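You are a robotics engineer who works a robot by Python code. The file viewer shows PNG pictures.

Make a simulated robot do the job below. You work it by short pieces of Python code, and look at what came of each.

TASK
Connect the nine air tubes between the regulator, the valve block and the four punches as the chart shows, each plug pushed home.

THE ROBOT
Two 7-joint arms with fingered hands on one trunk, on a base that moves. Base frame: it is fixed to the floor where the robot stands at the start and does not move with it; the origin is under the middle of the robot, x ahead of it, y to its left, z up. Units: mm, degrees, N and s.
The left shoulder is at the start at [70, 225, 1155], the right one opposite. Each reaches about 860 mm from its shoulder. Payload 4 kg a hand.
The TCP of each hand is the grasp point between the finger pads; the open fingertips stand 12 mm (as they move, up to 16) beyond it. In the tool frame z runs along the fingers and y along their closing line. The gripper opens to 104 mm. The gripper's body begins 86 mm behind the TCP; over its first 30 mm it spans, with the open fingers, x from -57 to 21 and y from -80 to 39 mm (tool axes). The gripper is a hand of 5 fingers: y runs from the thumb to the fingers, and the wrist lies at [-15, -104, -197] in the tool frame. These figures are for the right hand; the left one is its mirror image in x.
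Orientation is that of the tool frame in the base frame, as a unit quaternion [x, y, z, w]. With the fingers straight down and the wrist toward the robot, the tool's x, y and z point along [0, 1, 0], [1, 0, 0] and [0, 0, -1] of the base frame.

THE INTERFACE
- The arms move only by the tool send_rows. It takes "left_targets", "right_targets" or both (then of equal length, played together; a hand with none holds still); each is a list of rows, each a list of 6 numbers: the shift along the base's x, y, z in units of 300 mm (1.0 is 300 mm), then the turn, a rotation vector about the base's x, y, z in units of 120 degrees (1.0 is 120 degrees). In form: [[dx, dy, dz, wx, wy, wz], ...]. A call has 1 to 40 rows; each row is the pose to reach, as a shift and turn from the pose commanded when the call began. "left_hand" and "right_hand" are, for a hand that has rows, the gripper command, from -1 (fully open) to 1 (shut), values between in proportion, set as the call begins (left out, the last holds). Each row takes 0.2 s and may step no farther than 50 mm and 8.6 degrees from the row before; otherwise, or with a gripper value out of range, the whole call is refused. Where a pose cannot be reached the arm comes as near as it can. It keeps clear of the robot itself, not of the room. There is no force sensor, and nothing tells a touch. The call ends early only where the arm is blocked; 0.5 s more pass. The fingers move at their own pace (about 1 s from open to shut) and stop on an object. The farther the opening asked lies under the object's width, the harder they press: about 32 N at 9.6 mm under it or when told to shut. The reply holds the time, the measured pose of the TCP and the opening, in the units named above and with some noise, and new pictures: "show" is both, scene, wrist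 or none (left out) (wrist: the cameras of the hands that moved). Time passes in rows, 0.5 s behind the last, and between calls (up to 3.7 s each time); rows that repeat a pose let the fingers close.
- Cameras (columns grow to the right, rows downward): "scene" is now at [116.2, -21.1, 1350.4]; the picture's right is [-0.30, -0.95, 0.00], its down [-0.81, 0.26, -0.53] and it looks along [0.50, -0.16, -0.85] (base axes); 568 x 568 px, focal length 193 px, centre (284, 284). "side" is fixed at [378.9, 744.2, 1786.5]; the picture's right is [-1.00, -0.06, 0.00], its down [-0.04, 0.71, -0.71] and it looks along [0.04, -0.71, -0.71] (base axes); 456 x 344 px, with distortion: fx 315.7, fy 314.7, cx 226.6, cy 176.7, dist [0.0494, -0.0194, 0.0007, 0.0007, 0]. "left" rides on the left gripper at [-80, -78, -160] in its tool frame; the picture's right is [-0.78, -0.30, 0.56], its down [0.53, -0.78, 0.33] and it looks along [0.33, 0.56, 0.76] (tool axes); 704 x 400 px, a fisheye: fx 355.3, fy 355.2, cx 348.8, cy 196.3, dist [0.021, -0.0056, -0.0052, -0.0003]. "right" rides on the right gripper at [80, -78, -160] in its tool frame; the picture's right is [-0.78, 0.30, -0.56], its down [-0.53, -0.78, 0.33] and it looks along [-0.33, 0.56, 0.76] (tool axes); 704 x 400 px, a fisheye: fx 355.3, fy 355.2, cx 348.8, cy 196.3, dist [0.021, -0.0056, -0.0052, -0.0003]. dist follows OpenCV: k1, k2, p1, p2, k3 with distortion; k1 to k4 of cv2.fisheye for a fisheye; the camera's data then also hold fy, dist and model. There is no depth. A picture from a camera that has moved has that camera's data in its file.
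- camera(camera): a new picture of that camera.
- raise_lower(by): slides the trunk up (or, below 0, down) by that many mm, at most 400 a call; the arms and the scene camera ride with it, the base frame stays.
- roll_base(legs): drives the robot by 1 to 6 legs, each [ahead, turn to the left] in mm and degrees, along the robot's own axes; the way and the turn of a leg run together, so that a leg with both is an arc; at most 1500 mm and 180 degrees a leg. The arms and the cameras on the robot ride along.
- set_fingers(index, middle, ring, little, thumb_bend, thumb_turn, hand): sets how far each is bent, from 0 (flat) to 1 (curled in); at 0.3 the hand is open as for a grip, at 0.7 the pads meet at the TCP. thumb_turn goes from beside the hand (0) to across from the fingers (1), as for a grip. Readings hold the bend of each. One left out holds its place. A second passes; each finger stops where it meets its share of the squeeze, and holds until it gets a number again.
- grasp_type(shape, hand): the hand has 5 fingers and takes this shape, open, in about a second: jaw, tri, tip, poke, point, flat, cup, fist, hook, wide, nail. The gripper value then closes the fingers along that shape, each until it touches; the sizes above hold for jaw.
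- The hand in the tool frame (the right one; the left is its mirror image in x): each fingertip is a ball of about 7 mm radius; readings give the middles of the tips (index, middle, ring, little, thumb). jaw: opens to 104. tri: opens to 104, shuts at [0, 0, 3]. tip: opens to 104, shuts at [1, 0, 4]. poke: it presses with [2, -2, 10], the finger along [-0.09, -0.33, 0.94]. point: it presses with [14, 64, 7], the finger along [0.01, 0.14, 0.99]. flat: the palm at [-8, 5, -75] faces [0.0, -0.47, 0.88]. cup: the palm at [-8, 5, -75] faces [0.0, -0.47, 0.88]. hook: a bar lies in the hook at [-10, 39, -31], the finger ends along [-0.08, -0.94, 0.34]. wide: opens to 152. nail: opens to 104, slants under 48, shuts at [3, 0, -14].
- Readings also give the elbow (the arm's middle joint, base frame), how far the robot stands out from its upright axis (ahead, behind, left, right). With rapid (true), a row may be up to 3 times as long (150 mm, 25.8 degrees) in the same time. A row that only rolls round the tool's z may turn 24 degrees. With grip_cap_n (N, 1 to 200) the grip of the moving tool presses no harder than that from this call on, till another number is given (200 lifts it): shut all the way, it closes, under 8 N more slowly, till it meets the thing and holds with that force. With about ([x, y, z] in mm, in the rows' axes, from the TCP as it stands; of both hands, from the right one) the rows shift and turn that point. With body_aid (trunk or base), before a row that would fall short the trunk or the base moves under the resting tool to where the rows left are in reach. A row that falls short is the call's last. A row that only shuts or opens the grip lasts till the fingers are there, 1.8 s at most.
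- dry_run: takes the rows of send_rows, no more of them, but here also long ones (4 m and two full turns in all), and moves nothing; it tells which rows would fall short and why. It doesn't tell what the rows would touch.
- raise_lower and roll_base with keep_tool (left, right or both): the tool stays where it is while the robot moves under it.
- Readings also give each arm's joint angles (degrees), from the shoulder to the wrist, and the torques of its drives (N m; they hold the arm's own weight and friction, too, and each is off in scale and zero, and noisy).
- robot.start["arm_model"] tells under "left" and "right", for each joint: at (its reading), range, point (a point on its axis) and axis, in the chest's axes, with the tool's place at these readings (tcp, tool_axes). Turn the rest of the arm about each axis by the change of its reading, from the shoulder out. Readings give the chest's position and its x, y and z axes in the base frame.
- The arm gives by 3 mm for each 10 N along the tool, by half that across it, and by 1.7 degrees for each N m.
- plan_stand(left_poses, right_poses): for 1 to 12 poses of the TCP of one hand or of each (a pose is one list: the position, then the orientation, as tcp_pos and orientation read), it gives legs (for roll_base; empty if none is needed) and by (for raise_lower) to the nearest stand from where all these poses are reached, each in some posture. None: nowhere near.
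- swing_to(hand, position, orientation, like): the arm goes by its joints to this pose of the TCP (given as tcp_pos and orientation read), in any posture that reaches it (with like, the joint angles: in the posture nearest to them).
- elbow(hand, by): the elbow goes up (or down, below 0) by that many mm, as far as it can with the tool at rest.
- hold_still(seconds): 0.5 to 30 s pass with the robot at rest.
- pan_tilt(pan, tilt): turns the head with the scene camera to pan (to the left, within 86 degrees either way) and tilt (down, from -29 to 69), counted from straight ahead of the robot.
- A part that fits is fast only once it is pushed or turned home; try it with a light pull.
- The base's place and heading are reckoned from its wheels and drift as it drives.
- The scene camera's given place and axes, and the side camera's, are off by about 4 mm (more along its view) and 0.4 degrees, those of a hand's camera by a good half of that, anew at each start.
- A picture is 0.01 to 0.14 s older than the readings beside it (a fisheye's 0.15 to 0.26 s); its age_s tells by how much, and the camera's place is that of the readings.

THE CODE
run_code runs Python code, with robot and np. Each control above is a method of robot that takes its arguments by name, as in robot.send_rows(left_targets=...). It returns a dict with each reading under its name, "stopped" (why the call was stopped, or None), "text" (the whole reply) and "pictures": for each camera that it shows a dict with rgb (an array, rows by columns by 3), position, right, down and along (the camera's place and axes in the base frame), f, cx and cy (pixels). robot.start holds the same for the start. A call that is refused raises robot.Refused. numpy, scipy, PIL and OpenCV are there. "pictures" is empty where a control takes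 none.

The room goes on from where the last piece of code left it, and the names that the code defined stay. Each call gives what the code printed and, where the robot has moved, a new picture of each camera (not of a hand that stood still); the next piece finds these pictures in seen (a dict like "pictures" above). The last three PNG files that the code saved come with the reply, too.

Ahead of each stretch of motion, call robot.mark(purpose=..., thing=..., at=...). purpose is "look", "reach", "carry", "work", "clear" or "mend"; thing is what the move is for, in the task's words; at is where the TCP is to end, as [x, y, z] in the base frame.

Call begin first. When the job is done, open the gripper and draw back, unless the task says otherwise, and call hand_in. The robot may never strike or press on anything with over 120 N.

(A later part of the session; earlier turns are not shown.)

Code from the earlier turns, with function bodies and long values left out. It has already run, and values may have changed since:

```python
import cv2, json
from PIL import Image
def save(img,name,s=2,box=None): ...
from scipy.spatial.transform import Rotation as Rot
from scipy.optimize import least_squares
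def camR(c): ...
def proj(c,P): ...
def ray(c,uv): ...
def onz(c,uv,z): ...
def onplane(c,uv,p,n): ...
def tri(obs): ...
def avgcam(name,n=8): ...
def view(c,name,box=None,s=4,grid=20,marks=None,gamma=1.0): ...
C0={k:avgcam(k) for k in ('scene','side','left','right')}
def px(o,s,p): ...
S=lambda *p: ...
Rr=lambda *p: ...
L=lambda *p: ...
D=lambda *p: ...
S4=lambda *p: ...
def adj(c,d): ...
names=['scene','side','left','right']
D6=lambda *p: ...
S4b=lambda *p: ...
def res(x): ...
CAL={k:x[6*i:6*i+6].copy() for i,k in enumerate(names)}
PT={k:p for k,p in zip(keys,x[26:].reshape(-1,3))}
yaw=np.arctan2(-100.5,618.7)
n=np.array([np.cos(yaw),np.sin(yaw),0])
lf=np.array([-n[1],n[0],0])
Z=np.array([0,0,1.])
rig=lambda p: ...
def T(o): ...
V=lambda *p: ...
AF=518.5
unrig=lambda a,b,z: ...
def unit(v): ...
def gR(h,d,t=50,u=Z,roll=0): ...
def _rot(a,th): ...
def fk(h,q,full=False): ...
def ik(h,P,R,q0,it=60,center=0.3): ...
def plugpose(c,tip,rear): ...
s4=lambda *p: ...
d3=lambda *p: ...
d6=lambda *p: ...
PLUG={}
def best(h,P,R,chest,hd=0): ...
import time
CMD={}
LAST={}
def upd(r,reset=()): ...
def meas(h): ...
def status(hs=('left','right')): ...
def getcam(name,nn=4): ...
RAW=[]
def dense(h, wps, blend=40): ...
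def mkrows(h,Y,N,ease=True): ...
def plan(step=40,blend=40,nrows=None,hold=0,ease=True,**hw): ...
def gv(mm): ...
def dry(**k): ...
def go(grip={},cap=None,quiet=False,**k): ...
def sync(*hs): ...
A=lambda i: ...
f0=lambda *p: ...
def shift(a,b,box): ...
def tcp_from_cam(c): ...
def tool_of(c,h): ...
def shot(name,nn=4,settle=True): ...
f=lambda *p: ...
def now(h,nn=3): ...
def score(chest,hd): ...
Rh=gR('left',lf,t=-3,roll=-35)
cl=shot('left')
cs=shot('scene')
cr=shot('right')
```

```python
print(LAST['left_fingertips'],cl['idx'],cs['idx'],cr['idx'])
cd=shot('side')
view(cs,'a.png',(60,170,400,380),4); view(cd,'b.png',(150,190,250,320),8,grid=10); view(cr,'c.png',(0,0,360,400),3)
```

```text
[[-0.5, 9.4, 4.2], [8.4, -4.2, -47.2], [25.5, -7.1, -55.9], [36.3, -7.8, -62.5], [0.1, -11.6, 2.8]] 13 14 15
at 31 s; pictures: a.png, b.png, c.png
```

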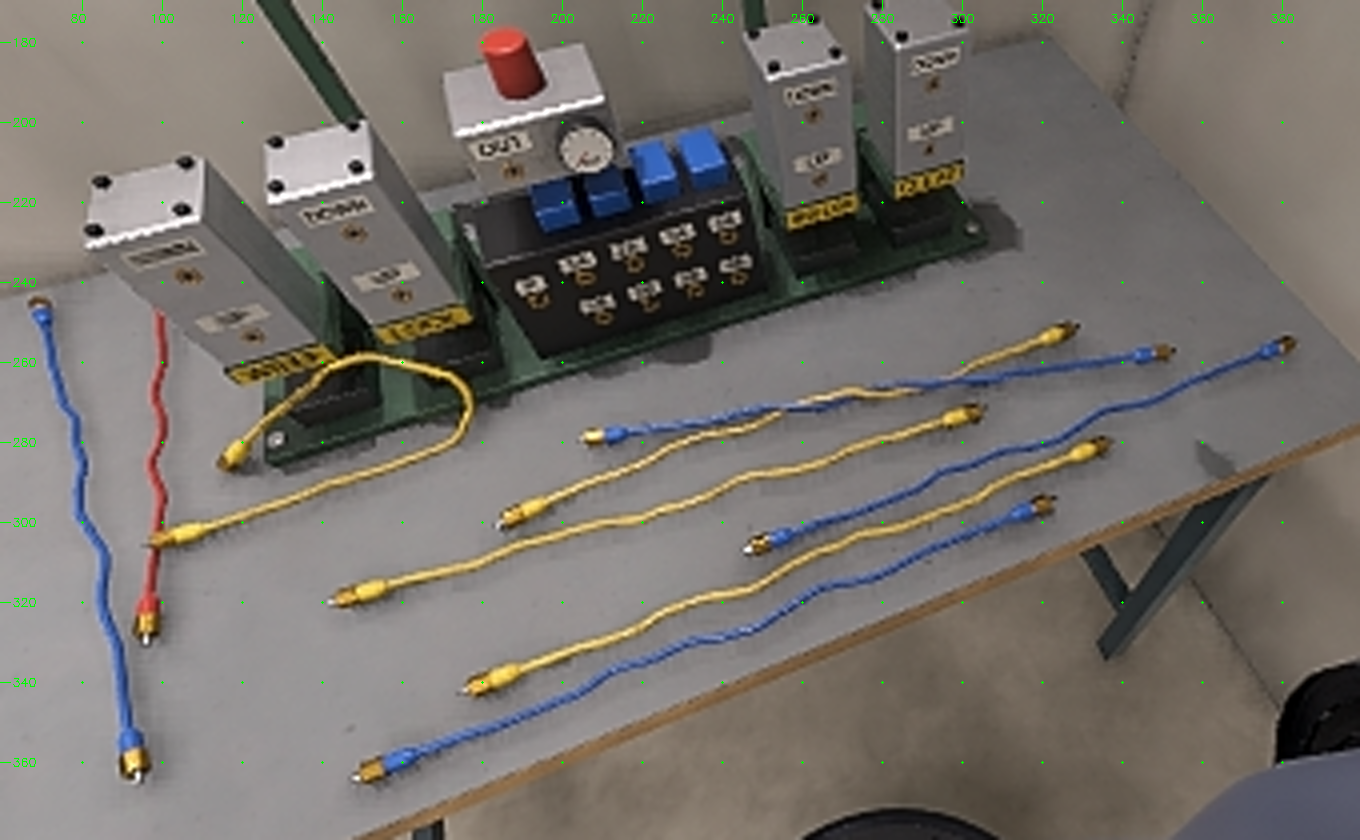

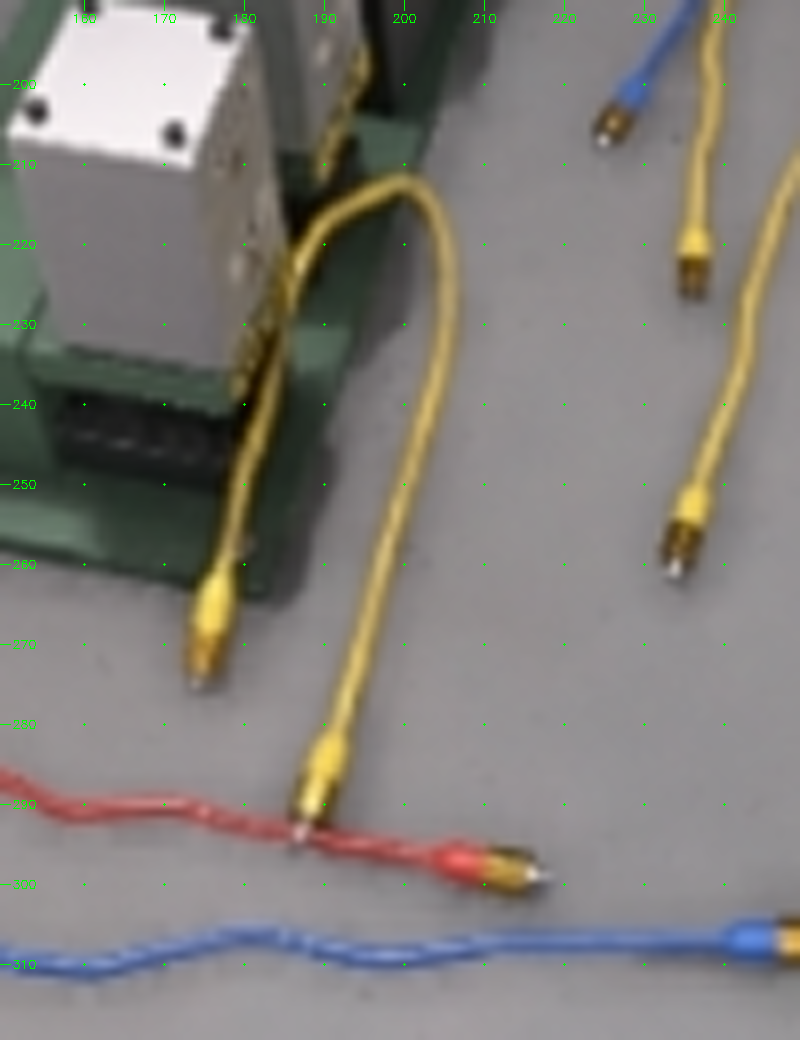

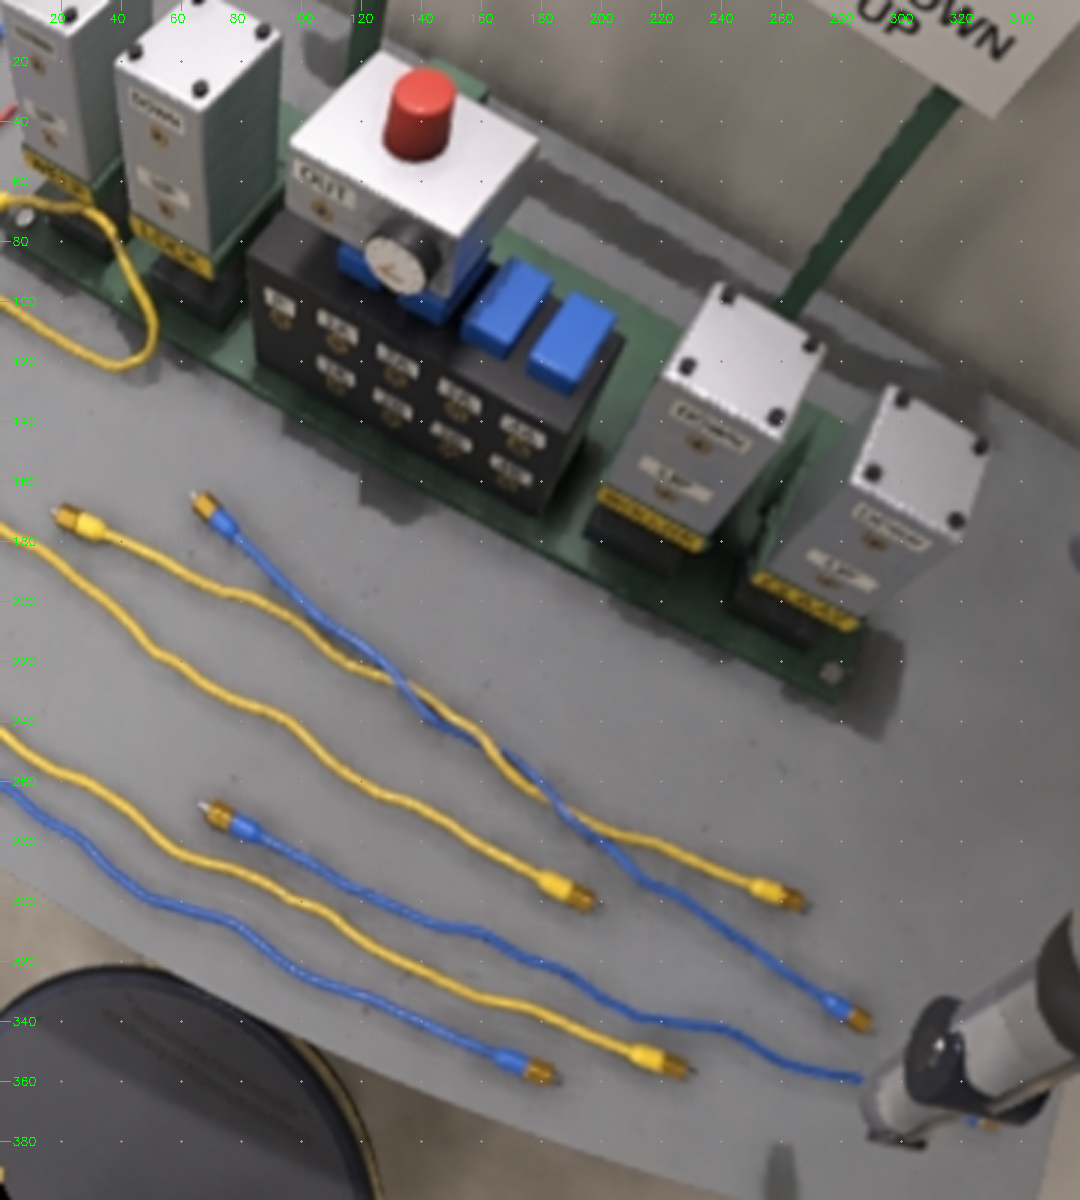

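```python
PB={'P':(44.0,943.3),'OUT':(13.3,1069.6),'WD':(245,1053),'WU':(245,988),'LD':(135,1053),'LU':(135,988),'RD':(-222.6,1053),'RU':(-222.6,988),'CD':(-332,1053),'CU':(-332,988)}
for i in range(4): PB[f'{i+1}A']=(0.3-43.9*i,953.5); PB[f'{i+1}B']=(0.3-43.9*i,901.5)
FE={k:np.array([AF,*v]) for k,v in PB.items()}
for nm,b in (('W',244),('L',134.7),('R',-222.6),('C',-332)):
    for s,(a,db) in {'FL':(527,25.8),'FR':(527,-25.8),'BL':(578.8,25.8),'BR':(578.8,-25.8)}.items(): FE[nm+'_'+s]=np.array([a,b+db,1095.6])
def detect(c,P,kind,search=1.0,it=4,uv0=None):
    img=c['rgb'].astype(float); uv=proj(c,P)[0] if uv0 is None else np.array(uv0,float)
    if (P-c['position'])@c['along']<30: return None
    p0=proj(c,P)[0]
    if kind=='port': Jm=np.c_[proj(c,P+lf)[0]-p0,proj(c,P+Z)[0]-p0]; rad=9.5
    else:
        s=np.linalg.norm(proj(c,P+camR(c)[0])[0]-p0); Jm=np.eye(2)*s; rad=7.5
    sv=np.linalg.svd(Jm)[1]
    if sv[1]*rad<1.2: return None
    C=Jm@Jm.T*rad**2+np.eye(2)*1.2**2; Ci=np.linalg.inv(C); w=int(sv[0]*rad*1.8+4)
    for k in range(it+3):
        u,v=int(round(uv[0])),int(round(uv[1]))
        if u-w<0 or v-w<0 or u+w>=img.shape[1] or v+w>=img.shape[0]: return None
        pa=img[v-w:v+w+1,u-w:u+w+1]; U,Vv=np.meshgrid(np.arange(u-w,u+w+1),np.arange(v-w,v+w+1))
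        dd=np.stack([U-uv[0],Vv-uv[1]],-1); m=np.einsum('...i,ij,...j',dd,Ci,dd)
        rr=(1.5*search)**2 if k<2 else 1.0
        ring=(m>1.0)&(m<2.0)
        if kind=='port':
            val=pa[...,0]-pa[...,2]; val=val-np.median(val[ring]); val=np.clip(val-3,0,25)
        else:
            g=pa.mean(-1); bg=np.percentile(g[ring],60); val=np.clip(bg*0.7-g,0,None)
        wt=val*(m<rr)
        if wt.sum()<15: return None
        uv=np.array([(wt*U).sum(),(wt*Vv).sum()])/wt.sum()
    return uv
def feats(c,keys=None,search=1.0):
    out={}
    for k in keys or FE:
        P=unrig(*FE[k]); uv=detect(c,P,'bolt' if '_' in k else 'port',search)
        if uv is not None: out[k]=uv
    return out
for nm in ('scene','right','left','side'):
    c=C0[nm]; c['name']=nm; c['base']=(1.6,-3.4,-0.1); c['idx']=len(RAW); RAW.append(c)
print([(c['idx'],c['name']) for c in RAW])
OBS={}
for i,nm in zip((13,14,15),'abc'):
    c=A(i); fo=feats(c,search=1.3); OBS[i]=fo
    print(i,{k:(v-proj(c,unrig(*FE[k]))[0]).round(1).tolist() for k,v in fo.items()})
    view(c,nm+'.png',{13:(500,140,704,400),14:(70,150,320,290),15:(0,0,340,220)}[i],4,marks=list(fo.values()),grid=0)
```

```text
[(0, 'left'), (1, 'right'), (2, 'scene'), (3, 'left'), (4, 'left'), (5, 'left'), (6, 'left'), (7, 'left'), (8, 'left'), (9, 'left'), (10, 'left'), (11, 'left'), (12, 'scene'), (13, 'left'), (14, 'scene'), (15, 'right'), (16, 'side'), (17, 'scene'), (18, 'right'), (19, 'left'), (20, 'side')]
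13 {'P': [-1.8, 3.6], 'OUT': [-1.2, 4.0], 'WD': [-1.3, 5.2], 'WU': [-1.4, 4.7], 'LD': [-1.2, 5.1], 'LU': [-1.9, 4.7], '1A': [-1.2, 3.2], '1B': [-1.2, 2.8], '2A': [-1.6, 3.4], '2B': [-1.4, 2.9], 'W_FL': [-2.5, 6.0], 'W_FR': [-2.1, 5.6], 'W_BL': [0.2, -5.2], 'L_FL': [-2.0, 5.4], 'L_FR': [13.8, -4.4], 'L_BL': [-3.4, 3.8], 'L_BR': [-2.3, 3.9], 'R_BL': [-1.4, 3.3]}
14 {'P': [-1.8, 0.5], 'OUT': [-1.9, 0.7], 'WD': [-2.0, 1.3], 'WU': [-1.9, 1.3], 'LD': [-1.9, 0.8], 'LU': [-1.6, 0.8], 'RD': [-0.9, 0.3], 'RU': [-0.9, -0.2], 'CD': [-1.0, -0.1], 'CU': [-1.0, -0.4], '1A': [-1.3, 0.4], '1B': [-1.2, 0.2], '2A': [-1.0, 0.1], '2B': [-1.5, 0.0], '3A': [-1.0, 0.1], '3B': [-1.1, -0.1], '4A': [-1.2, 0.2], '4B': [-1.1, 0.1], 'W_FL': [-2.4, 1.3], 'W_FR': [-2.2, 1.3], 'W_BL': [-2.5, 1.1], 'W_BR': [-2.2, 1.0], 'L_FL': [-1.9, 1.0], 'L_FR': [-1.7, 0.8], 'L_BL': [-1.9, 0.8], 'R_FL': [-0.9, 0.3], 'R_FR': [-0.9, 0.2], 'R_BL': [0.1, -2.7], 'R_BR': [-1.0, 0.1], 'C_FL': [-0.9, 0.1], 'C_FR': [-0.9, 0.0], 'C_BL': [-1.1, 0.1], 'C_BR': [-1.1, 0.1]}
15 {'P': [-2.8, -0.4], 'OUT': [-3.7, -0.6], 'WD': [-3.4, 0.1], 'WU': [-3.2, 0.1], 'LD': [-3.7, 0.2], 'LU': [-3.6, -0.3], 'RD': [-2.3, -0.2], 'RU': [-2.1, -0.3], 'CD': [-1.5, -0.1], 'CU': [-2.2, -1.2], '1A': [-2.9, -0.4], '1B': [-3.3, -1.2], '2A': [-2.6, -0.1], '2B': [-2.5, -0.3], '3A': [-2.9, -0.5], '3B': [-2.6, -0.7], '4A': [-3.2, -1.4], '4B': [-2.1, -1.0], 'L_BR': [-3.1, -0.7], 'R_FL': [-2.1, -0.6], 'R_FR': [4.1, 13.9], 'R_BL': [-0.8, -2.7], 'R_BR': [-0.9, -3.0], 'C_FL': [-1.6, -0.7], 'C_FR': [-1.2, -0.8], 'C_BL': [-0.4, -3.2], 'C_BR': [-1.1, -1.8]}
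at 31 s; pictures: a.png, b.png, c.png
```

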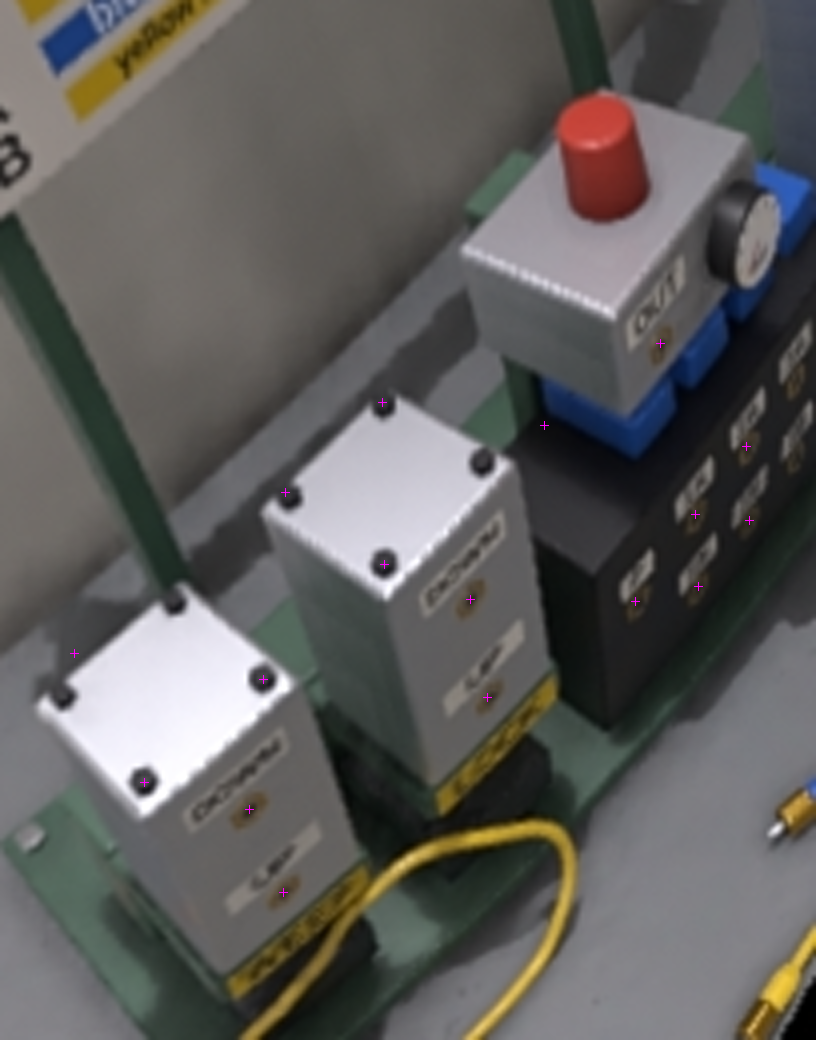

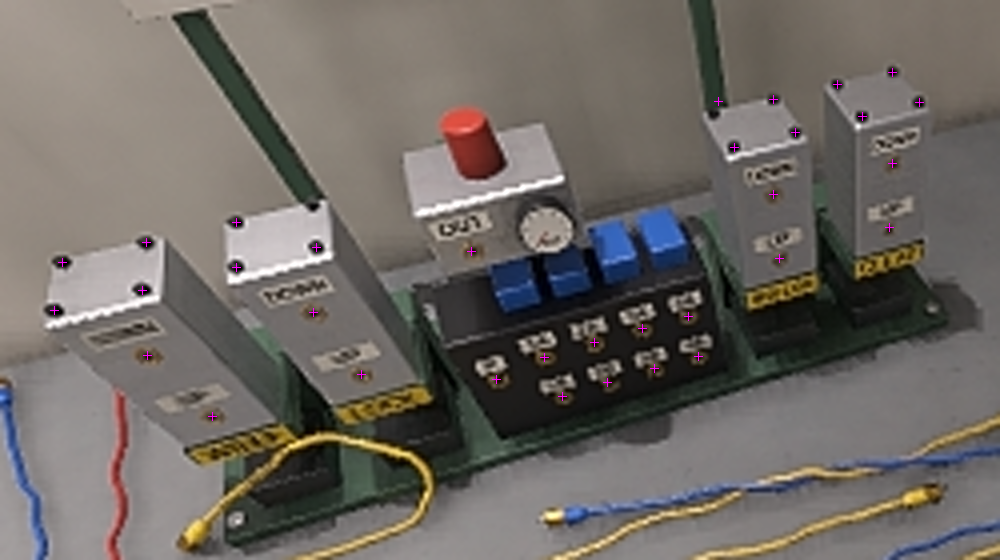

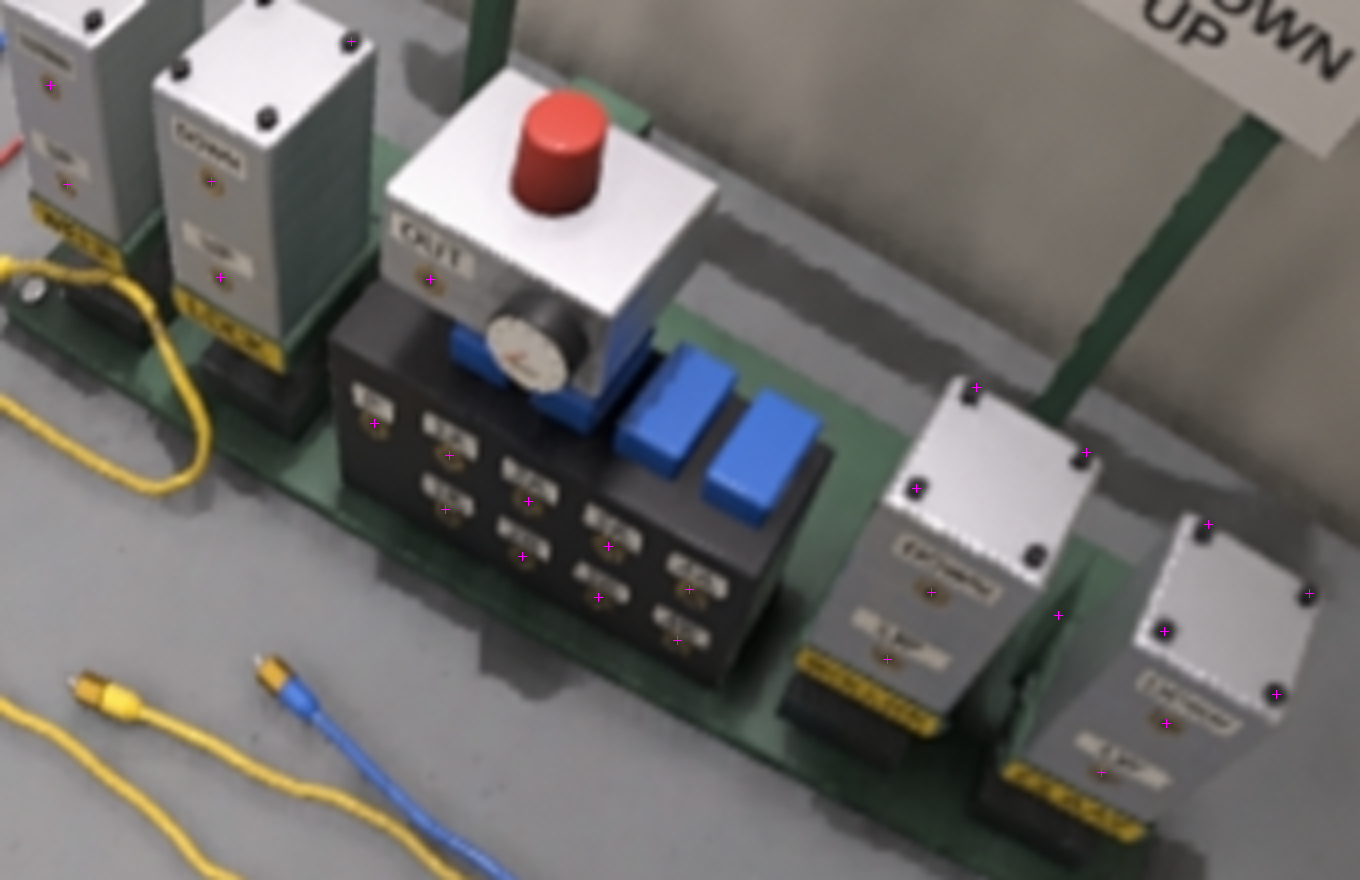

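```python
from scipy.sparse import lil_matrix
STAND={0:np.array([0,0,yaw]),1:np.array([0,0,yaw]),2:np.array([0,0,yaw]),'side':np.array([0,0,yaw])}; CUR=2
for c in RAW:
    c['st']='side' if c['name']=='side' else (0 if c['idx']>=17 else 1 if c['idx']<=12 else 2)
def toW(s,F):
    F=np.atleast_2d(F); c_,s_=np.cos(s[2]),np.sin(s[2]); return np.c_[s[0]+c_*F[:,0]-s_*F[:,1],s[1]+s_*F[:,0]+c_*F[:,1],F[:,2]]
def setstand(k):
    global CUR,n,lf,O
    CUR=k; s=STAND[k]; n=np.array([np.cos(s[2]),np.sin(s[2]),0]); lf=np.array([-n[1],n[0],0]); O=np.array([s[0],s[1],0])
unrig=lambda a,b,z:O+a*n+b*lf+z*Z
rigp=lambda p:rig(np.array(p)-O)
setstand(2)
IMG={}
def camfit(i): 
    c=RAW[i]; return adj(adj(c,CAL[c['name']]),IMG.get(i,np.zeros(6)))
def redetect(i,search=1.0,gate=None,keys=None,skip=()):
    c=camfit(i); out={}
    for k in keys or FE:
        if k in skip: continue
        P=toW(STAND[RAW[i]['st']],FE[k])[0]; uv=detect(c,P,'bolt' if '_' in k else 'port',search)
        if uv is not None and (gate is None or np.linalg.norm(uv-proj(c,P)[0])<gate): out[k]=uv
    OBS[i]=out; return out
FE0={k:v.copy() for k,v in FE.items()}
def BA(verbose=True,free_fe=True):
    ims=[i for i in OBS if len(OBS[i])>=1]; fk_=list(FE); sk=[k for k in STAND if k!=0 and k!='side']
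    nf=len(fk_)*3; o1=nf; o2=o1+24; o3=o2+3*len(sk); o4=o3+6*len(ims)
    x0=np.r_[np.array([FE[k] for k in fk_]).ravel(),np.array([CAL[k] for k in names]).ravel(),np.array([STAND[k]*[1,1,500] for k in sk]).ravel(),np.array([IMG.get(i,np.zeros(6)) for i in ims]).ravel()]
    fi={k:j for j,k in enumerate(fk_)}
    isport=np.array(['_' not in k for k in fk_])
    grp=[[f'{i}A' for i in range(1,5)],[f'{i}B' for i in range(1,5)],['WU','LU','RU','CU'],['WD','LD','RD','CD'],[k for k in fk_ if '_' in k]]
    col=[[f'{i}A',f'{i}B'] for i in range(1,5)]+[[p_+'U',p_+'D'] for p_ in 'WLRC']
    def res(x):
        F=x[:nf].reshape(-1,3); r=[]
        for j,i in enumerate(ims):
            c=RAW[i]; ci=names.index(c['name']); cc=adj(adj(c,x[o1+6*ci:o1+6*ci+6]),x[o3+6*j:o3+6*j+6])
            s=STAND[c['st']] if c['st'] not in sk else x[o2+3*sk.index(c['st']):][:3]/[1,1,500]
            ks=list(OBS[i]); e=(proj(cc,toW(s,F[[fi[k] for k in ks]]))-np.array([OBS[i][k] for k in ks]))/0.35
            m=np.linalg.norm(e,axis=1,keepdims=True); r.append((e*np.sqrt(np.log1p(m**2/4)*4)/np.maximum(m,1e-9)).ravel())
            r.append(x[o3+6*j:o3+6*j+6]/np.array([.6,.6,.6,.1,.1,.1]))
        for ci in range(4):
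            s=1 if ci<2 else .55; r.append(x[o1+6*ci:o1+6*ci+6]/(np.array([2.5,2.5,4,.3,.3,.3])*s))
        r.append((F[isport,0]-F[isport,0].mean())/0.25)
        for g in grp: z=F[[fi[k] for k in g],2]; r.append((z-z.mean())/0.15)
        for g in col: b=F[[fi[k] for k in g],1]; r.append((b-b.mean())/0.15)
        r.append((F-np.array([FE0[k] for k in fk_])).ravel()/15)
        r.append(x[o2:o3]/1000*0)
        return np.concatenate(r)
    sol=least_squares(res,x0,max_nfev=12); x=sol.x
    for k,j in fi.items(): FE[k]=x[3*j:3*j+3].copy()
    for ci,k in enumerate(names): CAL[k]=x[o1+6*ci:o1+6*ci+6].copy()
    for j,k in enumerate(sk): STAND[k]=x[o2+3*j:o2+3*j+3]/[1,1,500]
    for j,i in enumerate(ims): IMG[i]=x[o3+6*j:o3+6*j+6].copy()
    setstand(CUR)
    if verbose:
        for i in ims:
            ks=list(OBS[i]); e=proj(camfit(i),toW(STAND[RAW[i]['st']],[FE[k] for k in ks]))-np.array([OBS[i][k] for k in ks])
            print(i,RAW[i]['name'],len(ks),'med',np.median(np.linalg.norm(e,axis=1)).round(2),IMG[i].round(2))
        print({k:v.round(2).tolist() for k,v in CAL.items()}); print({k:(v*[1,1,57.3]).round(2).tolist() for k,v in STAND.items()})
for k in ('W_BL','L_FR','R_BL','L_BL','L_BR'): OBS[13].pop(k,None)
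OBS[15].pop('R_FR')
for i in (17,2,12): redetect(i,1.2,2.5)
bolts=[k for k in FE if '_' in k]
redetect(18,1,3,keys=bolts+['WD','LD','OUT']); redetect(19,1,3,keys=[k for k in bolts if k[0] in 'WL']); redetect(0,1.2,4,keys=[k for k in bolts if k[0] in 'WL']); redetect(1,1.2,3,keys=bolts); redetect(16,1,2,keys=[k for k in bolts if k[0] in 'WL'])
t0=time.time(); BA(False)
for i in (13,14,15,17,2,12): redetect(i,0.8,1.3)
BA(); print(time.time()-t0)
for k in PB: print(k,FE[k].round(1),end='; ')
print(FE['W_FL'])
```

```text
13 left 16 med 0.17 [ 0.08  0.02  0.03  0.01 -0.05  0.  ]
14 scene 32 med 0.15 [ 0.05  0.04 -0.34 -0.03  0.03 -0.01]
15 right 26 med 0.29 [-0.18 -0.04  0.4   0.01 -0.03  0.05]
17 scene 33 med 0.13 [ 0.03 -0.11 -0.21 -0.08  0.01 -0.05]
2 scene 33 med 0.27 [-0.01 -0.38  1.01  0.04 -0.02  0.03]
12 scene 33 med 0.21 [ 0.04  0.54 -0.47  0.09 -0.07  0.02]
18 right 15 med 0.18 [ 0.4  -0.11 -0.3  -0.02 -0.02 -0.06]
19 left 3 med 0.05 [-0.26  0.06 -0.02  0.01  0.04 -0.02]
1 right 8 med 0.18 [-0.14  0.07 -0.04  0.02  0.02 -0.01]
16 side 1 med 0.03 [ 0.03  0.01  0.    0.   -0.01  0.  ]
{'scene': [2.08, 1.64, -0.95, 0.22, -0.31, 0.02], 'side': [0.44, 0.11, 0.15, 0.03, -0.11, 0.0], 'left': [-0.95, 0.41, 0.18, 0.06, -0.04, -0.06], 'right': [0.43, -0.39, 0.82, 0.04, -0.09, -0.05]}
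{0: [0.0, 0.0, -9.23], 1: [-1.44, -0.08, -9.16], 2: [-2.42, 2.01, -8.91], 'side': [0.0, 0.0, -9.23]}
24.03869915008545
P [517.9  43.9 944.1]; OUT [ 517.7   13.4 1069.2]; WD [ 517.8  244.9 1052.1]; WU [517.7 245.  987.7]; LD [ 517.7  135.1 1052.1]; LU [517.8 135.2 987.7]; RD [ 517.8 -224.6 1052.1]; RU [ 517.8 -224.6  987.7]; CD [ 517.7 -334.2 1052.1]; CU [ 517.8 -334.1  987.7]; 1A [517.8  -0.3 953.5]; 1B [517.8  -0.2 902.3]; 2A [517.8 -44.4 953.5]; 2B [517.8 -44.4 902.3]; 3A [517.7 -88.3 953.5]; 3B [517.8 -88.3 902.3]; 4A [ 517.8 -131.5  953.6]; 4B [ 517.8 -131.6  902.3]; [ 527.88  270.57 1093.49]
at 31 s; pictures: none, as the robot has not moved
```

```python
cs=camfit(14); cr=camfit(15)
s_=lambda *p:px((60,170),4,p); r_=lambda *p:px((0,0),3,p)
two={'b1L':(s_(595,436),r_(206,506)),'y1L':(s_(511,518),r_(70,517)),'b2L':(s_(760,544),r_(219,815)),'y2R':(s_(974,412),r_(582,898)),'y1R':(s_(1068,330),r_(792,900)),'b1R':(s_(1161,352),r_(859,1019)),'y3R':(s_(1100,445),r_(675,1066)),'b3R':(s_(1044,505),r_(541,1073))}
for k,(a,b) in two.items():
    P,e=tri([(cs,a),(cr,b)]); print(k,rigp(P).round(1),np.array(e).ravel(),'old',(PT[k]@np.array([[np.cos(yaw),np.sin(yaw),0],[-np.sin(yaw),np.cos(yaw),0]]).T).round(1) if k in PT else '')
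PROF=[(0,1.6),(8.5,2.0),(8.5,7.8),(25,7.8),(25,7.2),(39,7.2),(45,4.2)]
def plugwire(c,tip,d):
    d=unit(d); v=unit(tip-20*d-c['position']); e1=unit(np.cross(d,v)); e2=np.cross(d,e1); Ls=[]
    for sg in (1,-1): Ls.append(proj(c,[tip-s*d+sg*r_*e1 for s,r_ in PROF]))
    th=np.linspace(0,2*np.pi,25)
    for s,r_ in ((8.5,7.8),(25,7.2),(45,4.2)): Ls.append(proj(c,[tip-s*d+r_*(np.cos(t)*e1+np.sin(t)*e2) for t in th]))
    return Ls
def viewp(c,center,w=40,s=8,plugs=(),marks=None,rings=(),gamma=0.85,grid=10):
    uv=proj(c,center)[0] if len(center)==3 else np.array(center,float)
    H,W=c['rgb'].shape[:2]; x0=int(np.clip(uv[0]-w,0,W-2*w)); y0=int(np.clip(uv[1]-w,0,H-2*w))
    im=view(c,None,(x0,y0,x0+2*w,y0+2*w),s,grid=grid,marks=marks,gamma=gamma)
    T=lambda L:np.round(((L-[x0,y0]+.5)*s-.5)*16).astype(np.int32)
    for tip,d in plugs:
        for L in plugwire(c,tip,d): cv2.polylines(im,[T(L)],False,(255,0,255),1,cv2.LINE_AA,4)
    th=np.linspace(0,2*np.pi,25)
    for p in rings:
        cv2.polylines(im,[T(proj(c,[p+7*(np.cos(t)*lf+np.sin(t)*Z) for t in th]))],False,(0,255,255),1,cv2.LINE_AA,4)
    return im,(x0,y0)
def sheet(name,ims,cols=2):
    ims=[i[0] if isinstance(i,tuple) else i for i in ims]
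    H=max(i.shape[0] for i in ims); W=max(i.shape[1] for i in ims); rows=(len(ims)+cols-1)//cols
    out=np.zeros((rows*(H+4),cols*(W+4),3),np.uint8)
    for j,i in enumerate(ims): out[j//cols*(H+4):,j%cols*(W+4):][:i.shape[0],:i.shape[1]]=i
    Image.fromarray(out).save(name)
ZP=859.0
def fromnut(c,nut,rear):
    q=onz(c,[nut,rear],ZP); d=unit(q[0]-q[1]); return q[0]+16.8*d,d
for k,a,b in [('y2L',(345,598),(400,585)),('y2R',(974,412),(935,421)),('y1L',(511,518),(560,501)),('y1R',(1068,330),(1030,343)),('b1L',(595,436),(645,431)),('b1R',(1161,352),(1115,358)),('b2L',(760,544),(805,531)),('b2R',(1286,345),(1250,356)),('y3L',(481,686),(535,669)),('y3R',(1100,445),(1055,461)),('b3L',(372,771),(430,750)),('b3R',(1044,505),(1000,520)),('redF',(147,627),(151,580)),('blueF',(135,765),(127,710))]:
    PLUG[k]=fromnut(cs,s_(*a),s_(*b)); p,d=PLUG[k]; print(k,rigp(p).round(1),round(np.degrees(np.arctan2(d@lf,d@n)),1))
sheet('a.png',[viewp(cs,PLUG[k][0]-22*PLUG[k][1],16,16,[PLUG[k]]) for k in ('y2L','y2R')]+[viewp(cr,PLUG[k][0]-22*PLUG[k][1],16,16,[PLUG[k]]) for k in ('y1L','y2R')])
```

```text
b1L [417.7  40.8 862.5] [-0. -0.  0.  0.] old [418.8  41.6]
y1L [366.4 124.7 856.1] [ 0.3  0.  -0.3 -0.4] old [364.5 119.9]
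b2L [255.1 -63.1 863.9] [-0.1 -0.   0.1  0.1] old [257.2 -62.3]
y2R [ 307.1 -287.6  860.7] [-0.2 -0.   0.3  0.3] old [ 308.9 -286.4]
y1R [ 359.2 -418.2  861. ] [-0.2 -0.   0.2  0.3] old [ 361.6 -417.1]
b1R [ 298.8 -488.3  860.7] [-0.2  0.   0.2  0.2] old [ 300.4 -486.4]
y3R [ 229.5 -377.5  859.6] [-0.1 -0.   0.1  0.1] old [ 229.5 -377.9]
b3R [ 195.8 -299.9  859.5] [-0.3 -0.   0.4  0.4] old 
y2L [346.3 275.3 859. ] 82.1
y2R [ 305.4 -305.5  859. ] -97.8
y1L [365.  141.5 859. ] 90.1
y1R [ 360.2 -436.9  859. ] -90.2
b1L [425.   57.4 859. ] 73.7
b1R [ 295.5 -506.4  859. ] -104.0
b2L [259.  -46.6 859. ] 84.8
b2R [ 257.1 -625.9  859. ] -93.6
y3L [229.5 184.7 859. ] 85.6
y3R [ 229.2 -394.8  859. ] -91.6
b3L [197.4 264.8 859. ] 87.8
b3R [ 194.7 -317.8  859. ] -92.9
redF [363.1 403.1 859. ] 179.6
blueF [252.  400.8 859. ] -169.6
at 31 s; pictures: a.png
```

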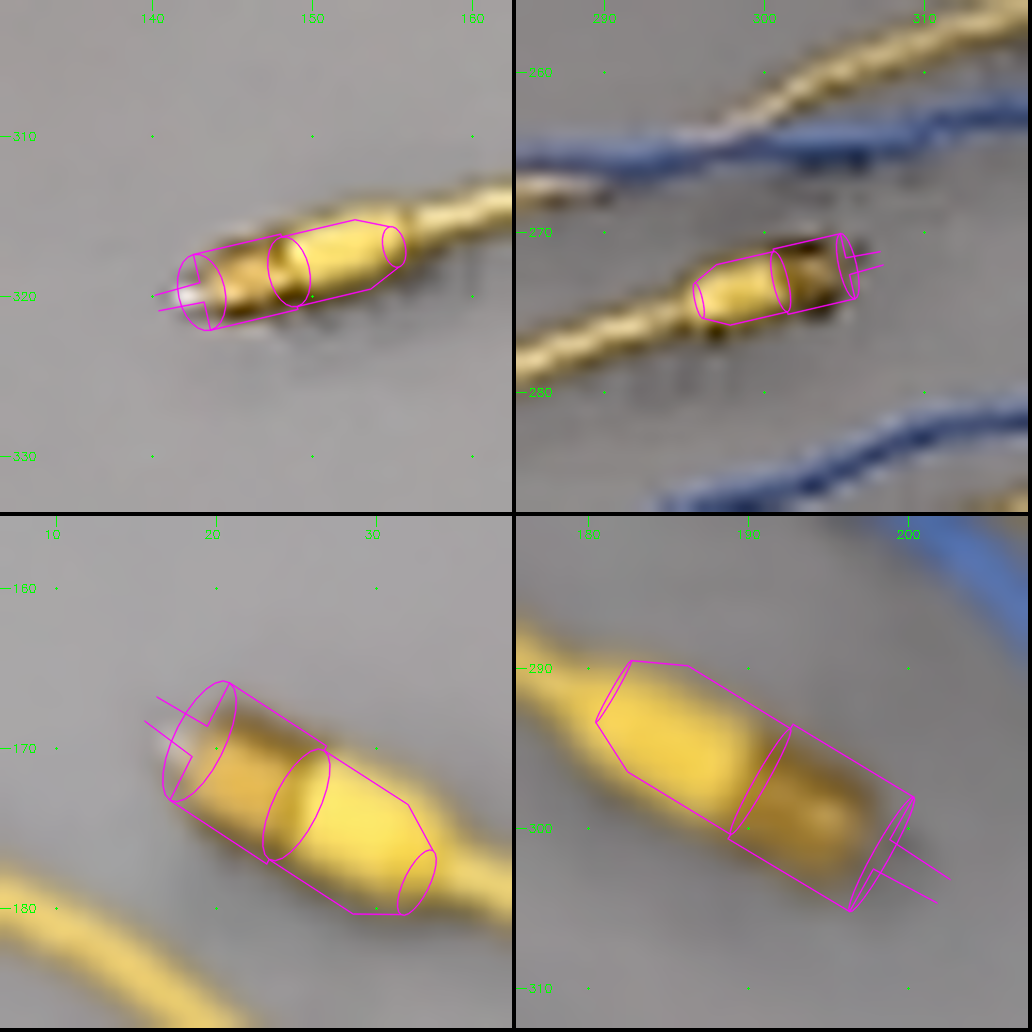

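```python
PIN=np.array([0,-1.0,3.3]); GS=19.0; TILT=50
def pickpose(h,tip,d,dz=0,t=None,gs=None):
    R=gR(h,d,t or TILT); return tip-(gs or GS)*d+dz*Z-R@PIN,R
def chestT():
    Rc=np.array(LAST['chest axes']).T; return np.array(LAST['chest position']),Rc
def ikw(h,P,R,q0,it=60):
    c,Rc=chestT(); q,e,mg,pts=ik(h,Rc.T@(P-c),Rc.T@R,q0,it); return q,e,mg,c+pts@Rc.T
HV={h:pickpose(h,*PLUG[k],dz=75) for h,k in (('left','y2L'),('right','y2R'))}
for h in HV:
    q,e,mg,pts=ikw(h,*HV[h],[10,30,-30,100,-40,-80,20]); print(h,q,e,mg,rigp(pts[3]),rigp(pts[5]))
qr=q
dry(left=[HV['left']]);
dry(right=[HV['right']],step=45);
```

```text
left [  0.41   5.47 -10.78 122.93 -40.29 -83.22 -17.27] 2.7066762871561977e-13 21.071184491508447 [-36.1  218.59 926.27] [ 221.47  128.08 1074.37]
right [  8.22  -5.52 -25.03 110.98 -56.65 -92.19  -8.19] 2.722216922457241e-13 17.477387339218684 [ -36.24 -221.03  933.06] [ 225.03 -130.08 1074.39]
every row is in reach
left fingertips at the last pose, as now bent (base frame): [[385.0, 199.0, 933.0], [362.0, 171.0, 973.0], [361.0, 176.0, 992.0], [360.0, 179.0, 1004.0], [365.0, 205.0, 935.0]]
every row is in reach
right fingertips at the last pose, as now bent (base frame): [[315.0, -345.0, 935.0], [265.0, -297.0, 973.0], [261.0, -300.0, 990.0], [259.0, -302.0, 1003.0], [202.0, -312.0, 935.0]]
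at 31 s; pictures: scene, side
```

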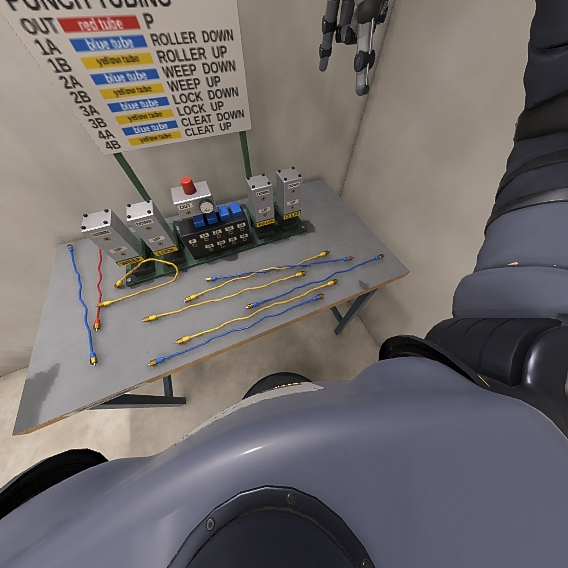

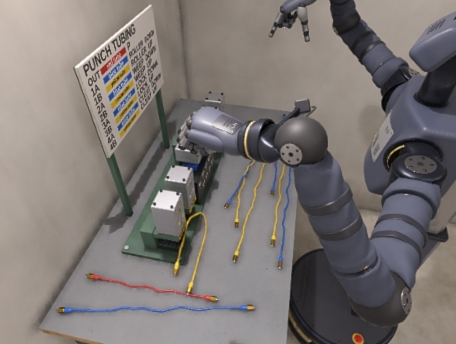

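```python
robot.mark(purpose='reach',thing='yellow tube for 4B and CLEAT UP',at=pickpose('right',*PLUG['y2R'])[0].tolist())
P,R=pickpose('right',*PLUG['y2R'],dz=170)
r=upd(robot.swing_to(hand='right',position=P.tolist(),orientation=Rot.from_matrix(R).as_quat().tolist(),like=[8,15,-25,110,-50,-85,0]))
CMD['right']=(P,R); status(['right'])
go(left=[HV['left']],right=[HV['right']],grip={'left':gv(34),'right':gv(34)},step=42)
def shot(name,nn=4,settle=True):
    if settle:
        for i in range(3): robot.camera(camera=name)
    c=avgcam(name,nn); c['name']=name; c['idx']=len(RAW); c['st']='side' if name=='side' else CUR; RAW.append(c)
    return adj(c,CAL[name])
cl=shot('left'); cr=shot('right'); cs=shot('scene')
sheet('a.png',[viewp(c,PLUG[k][0]-22*PLUG[k][1],36,9,[PLUG[k]]) for c,k in ((cl,'y2L'),(cr,'y2R'))])
print(now('left')[0]-CMD['left'][0],now('right')[0]-CMD['right'][0])
```

```text
right tcp [ 259.8 -327.8 1031.5] gap 104.1 q [ 105.   23. -123.  118.   54. -108.   80.] el [ 120. -421. 1323.] err(rig) [ 0.8 -0.9  0.4] rot [-0.   0.1  0.2]
t 37.7 base [-155.3, 2.7, -14.4] chest [-156.2, 2.5, 1255.6]
left tcp [376.6 201.5 935.3] gap 33.8 q [  43.   51.  -73.  123.   -2. -107.   40.] el [ 179.  399. 1097.] err(rig) [-0.8  1.9 -0.8] rot [0.3 0.1 0.1]
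right tcp [ 260.1 -326.   936.1] gap 32.9 q [  94.   19. -129.  111.   45. -104.   86.] el [ 139. -402. 1262.] err(rig) [ 0.8  0.9 -0. ] rot [-0.   0.1  0.2]
t 41.0 base [-155.3, 2.7, -14.4] chest [-156.1, 1.6, 1253.5]
[ 0.64  2.66 -2.86] [-0.69 -0.22 -0.92]
at 41 s; pictures: scene, right, left, side, a.png
```

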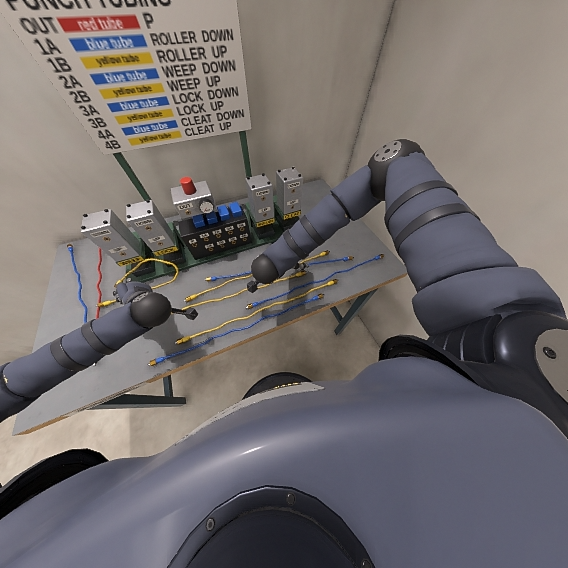

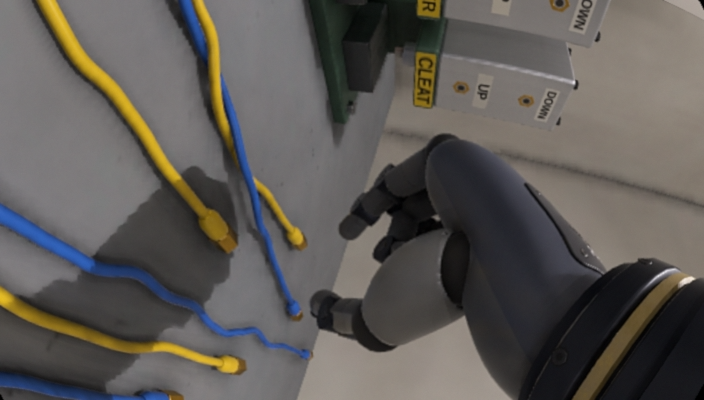

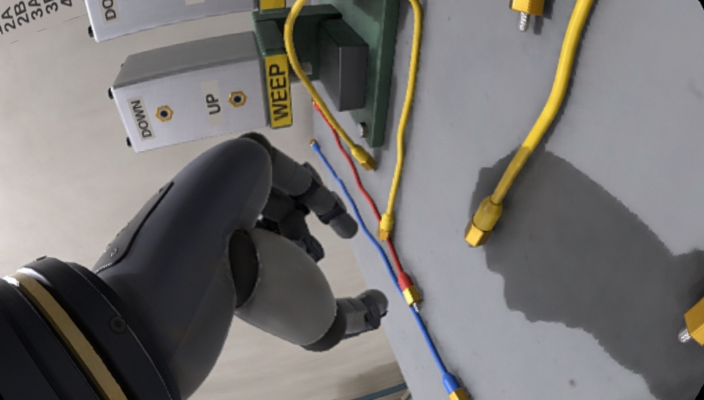

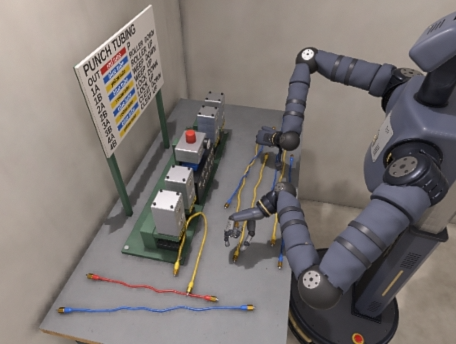

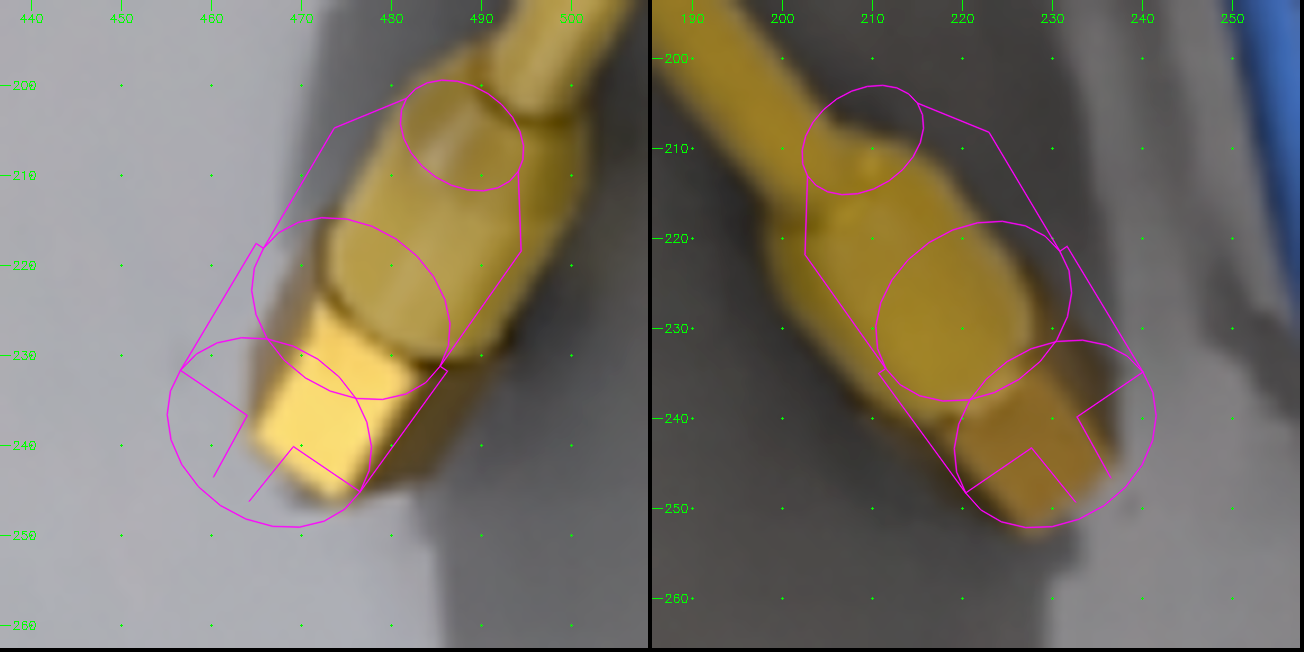

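```python
il,ir,isc=cl['idx'],cr['idx'],cs['idx']
redetect(il,1.3,8,keys=['WU','WD','LU','LD']); redetect(ir,1.3,8,keys=['CU','CD','RU','RD']); redetect(isc,0.9,1.5)
for i in (il,ir): print({k:(v-proj(camfit(i),unrig(*FE[k]))[0]).round(1).tolist() for k,v in OBS[i].items()})
sheet('a.png',[viewp(cl,unrig(*FE[k]),20,14,rings=[unrig(*FE[k])],marks=[OBS[il][k]]) for k in ('WU','WD')]+[viewp(cr,unrig(*FE[k]),20,14,rings=[unrig(*FE[k])],marks=[OBS[ir][k]]) for k in ('CU','CD')])
sheet('b.png',[viewp(cl,(528,20),30,9),viewp(cl,(385,200),60,4),viewp(cl,(430,350),60,4),viewp(cr,(270,300),80,3)])
```

```text
{'WU': [4.5, -2.1], 'WD': [3.1, -2.7]}
{'CU': [-3.7, 2.9], 'CD': [-3.3, 3.1]}
at 41 s; pictures: a.png, b.png
```

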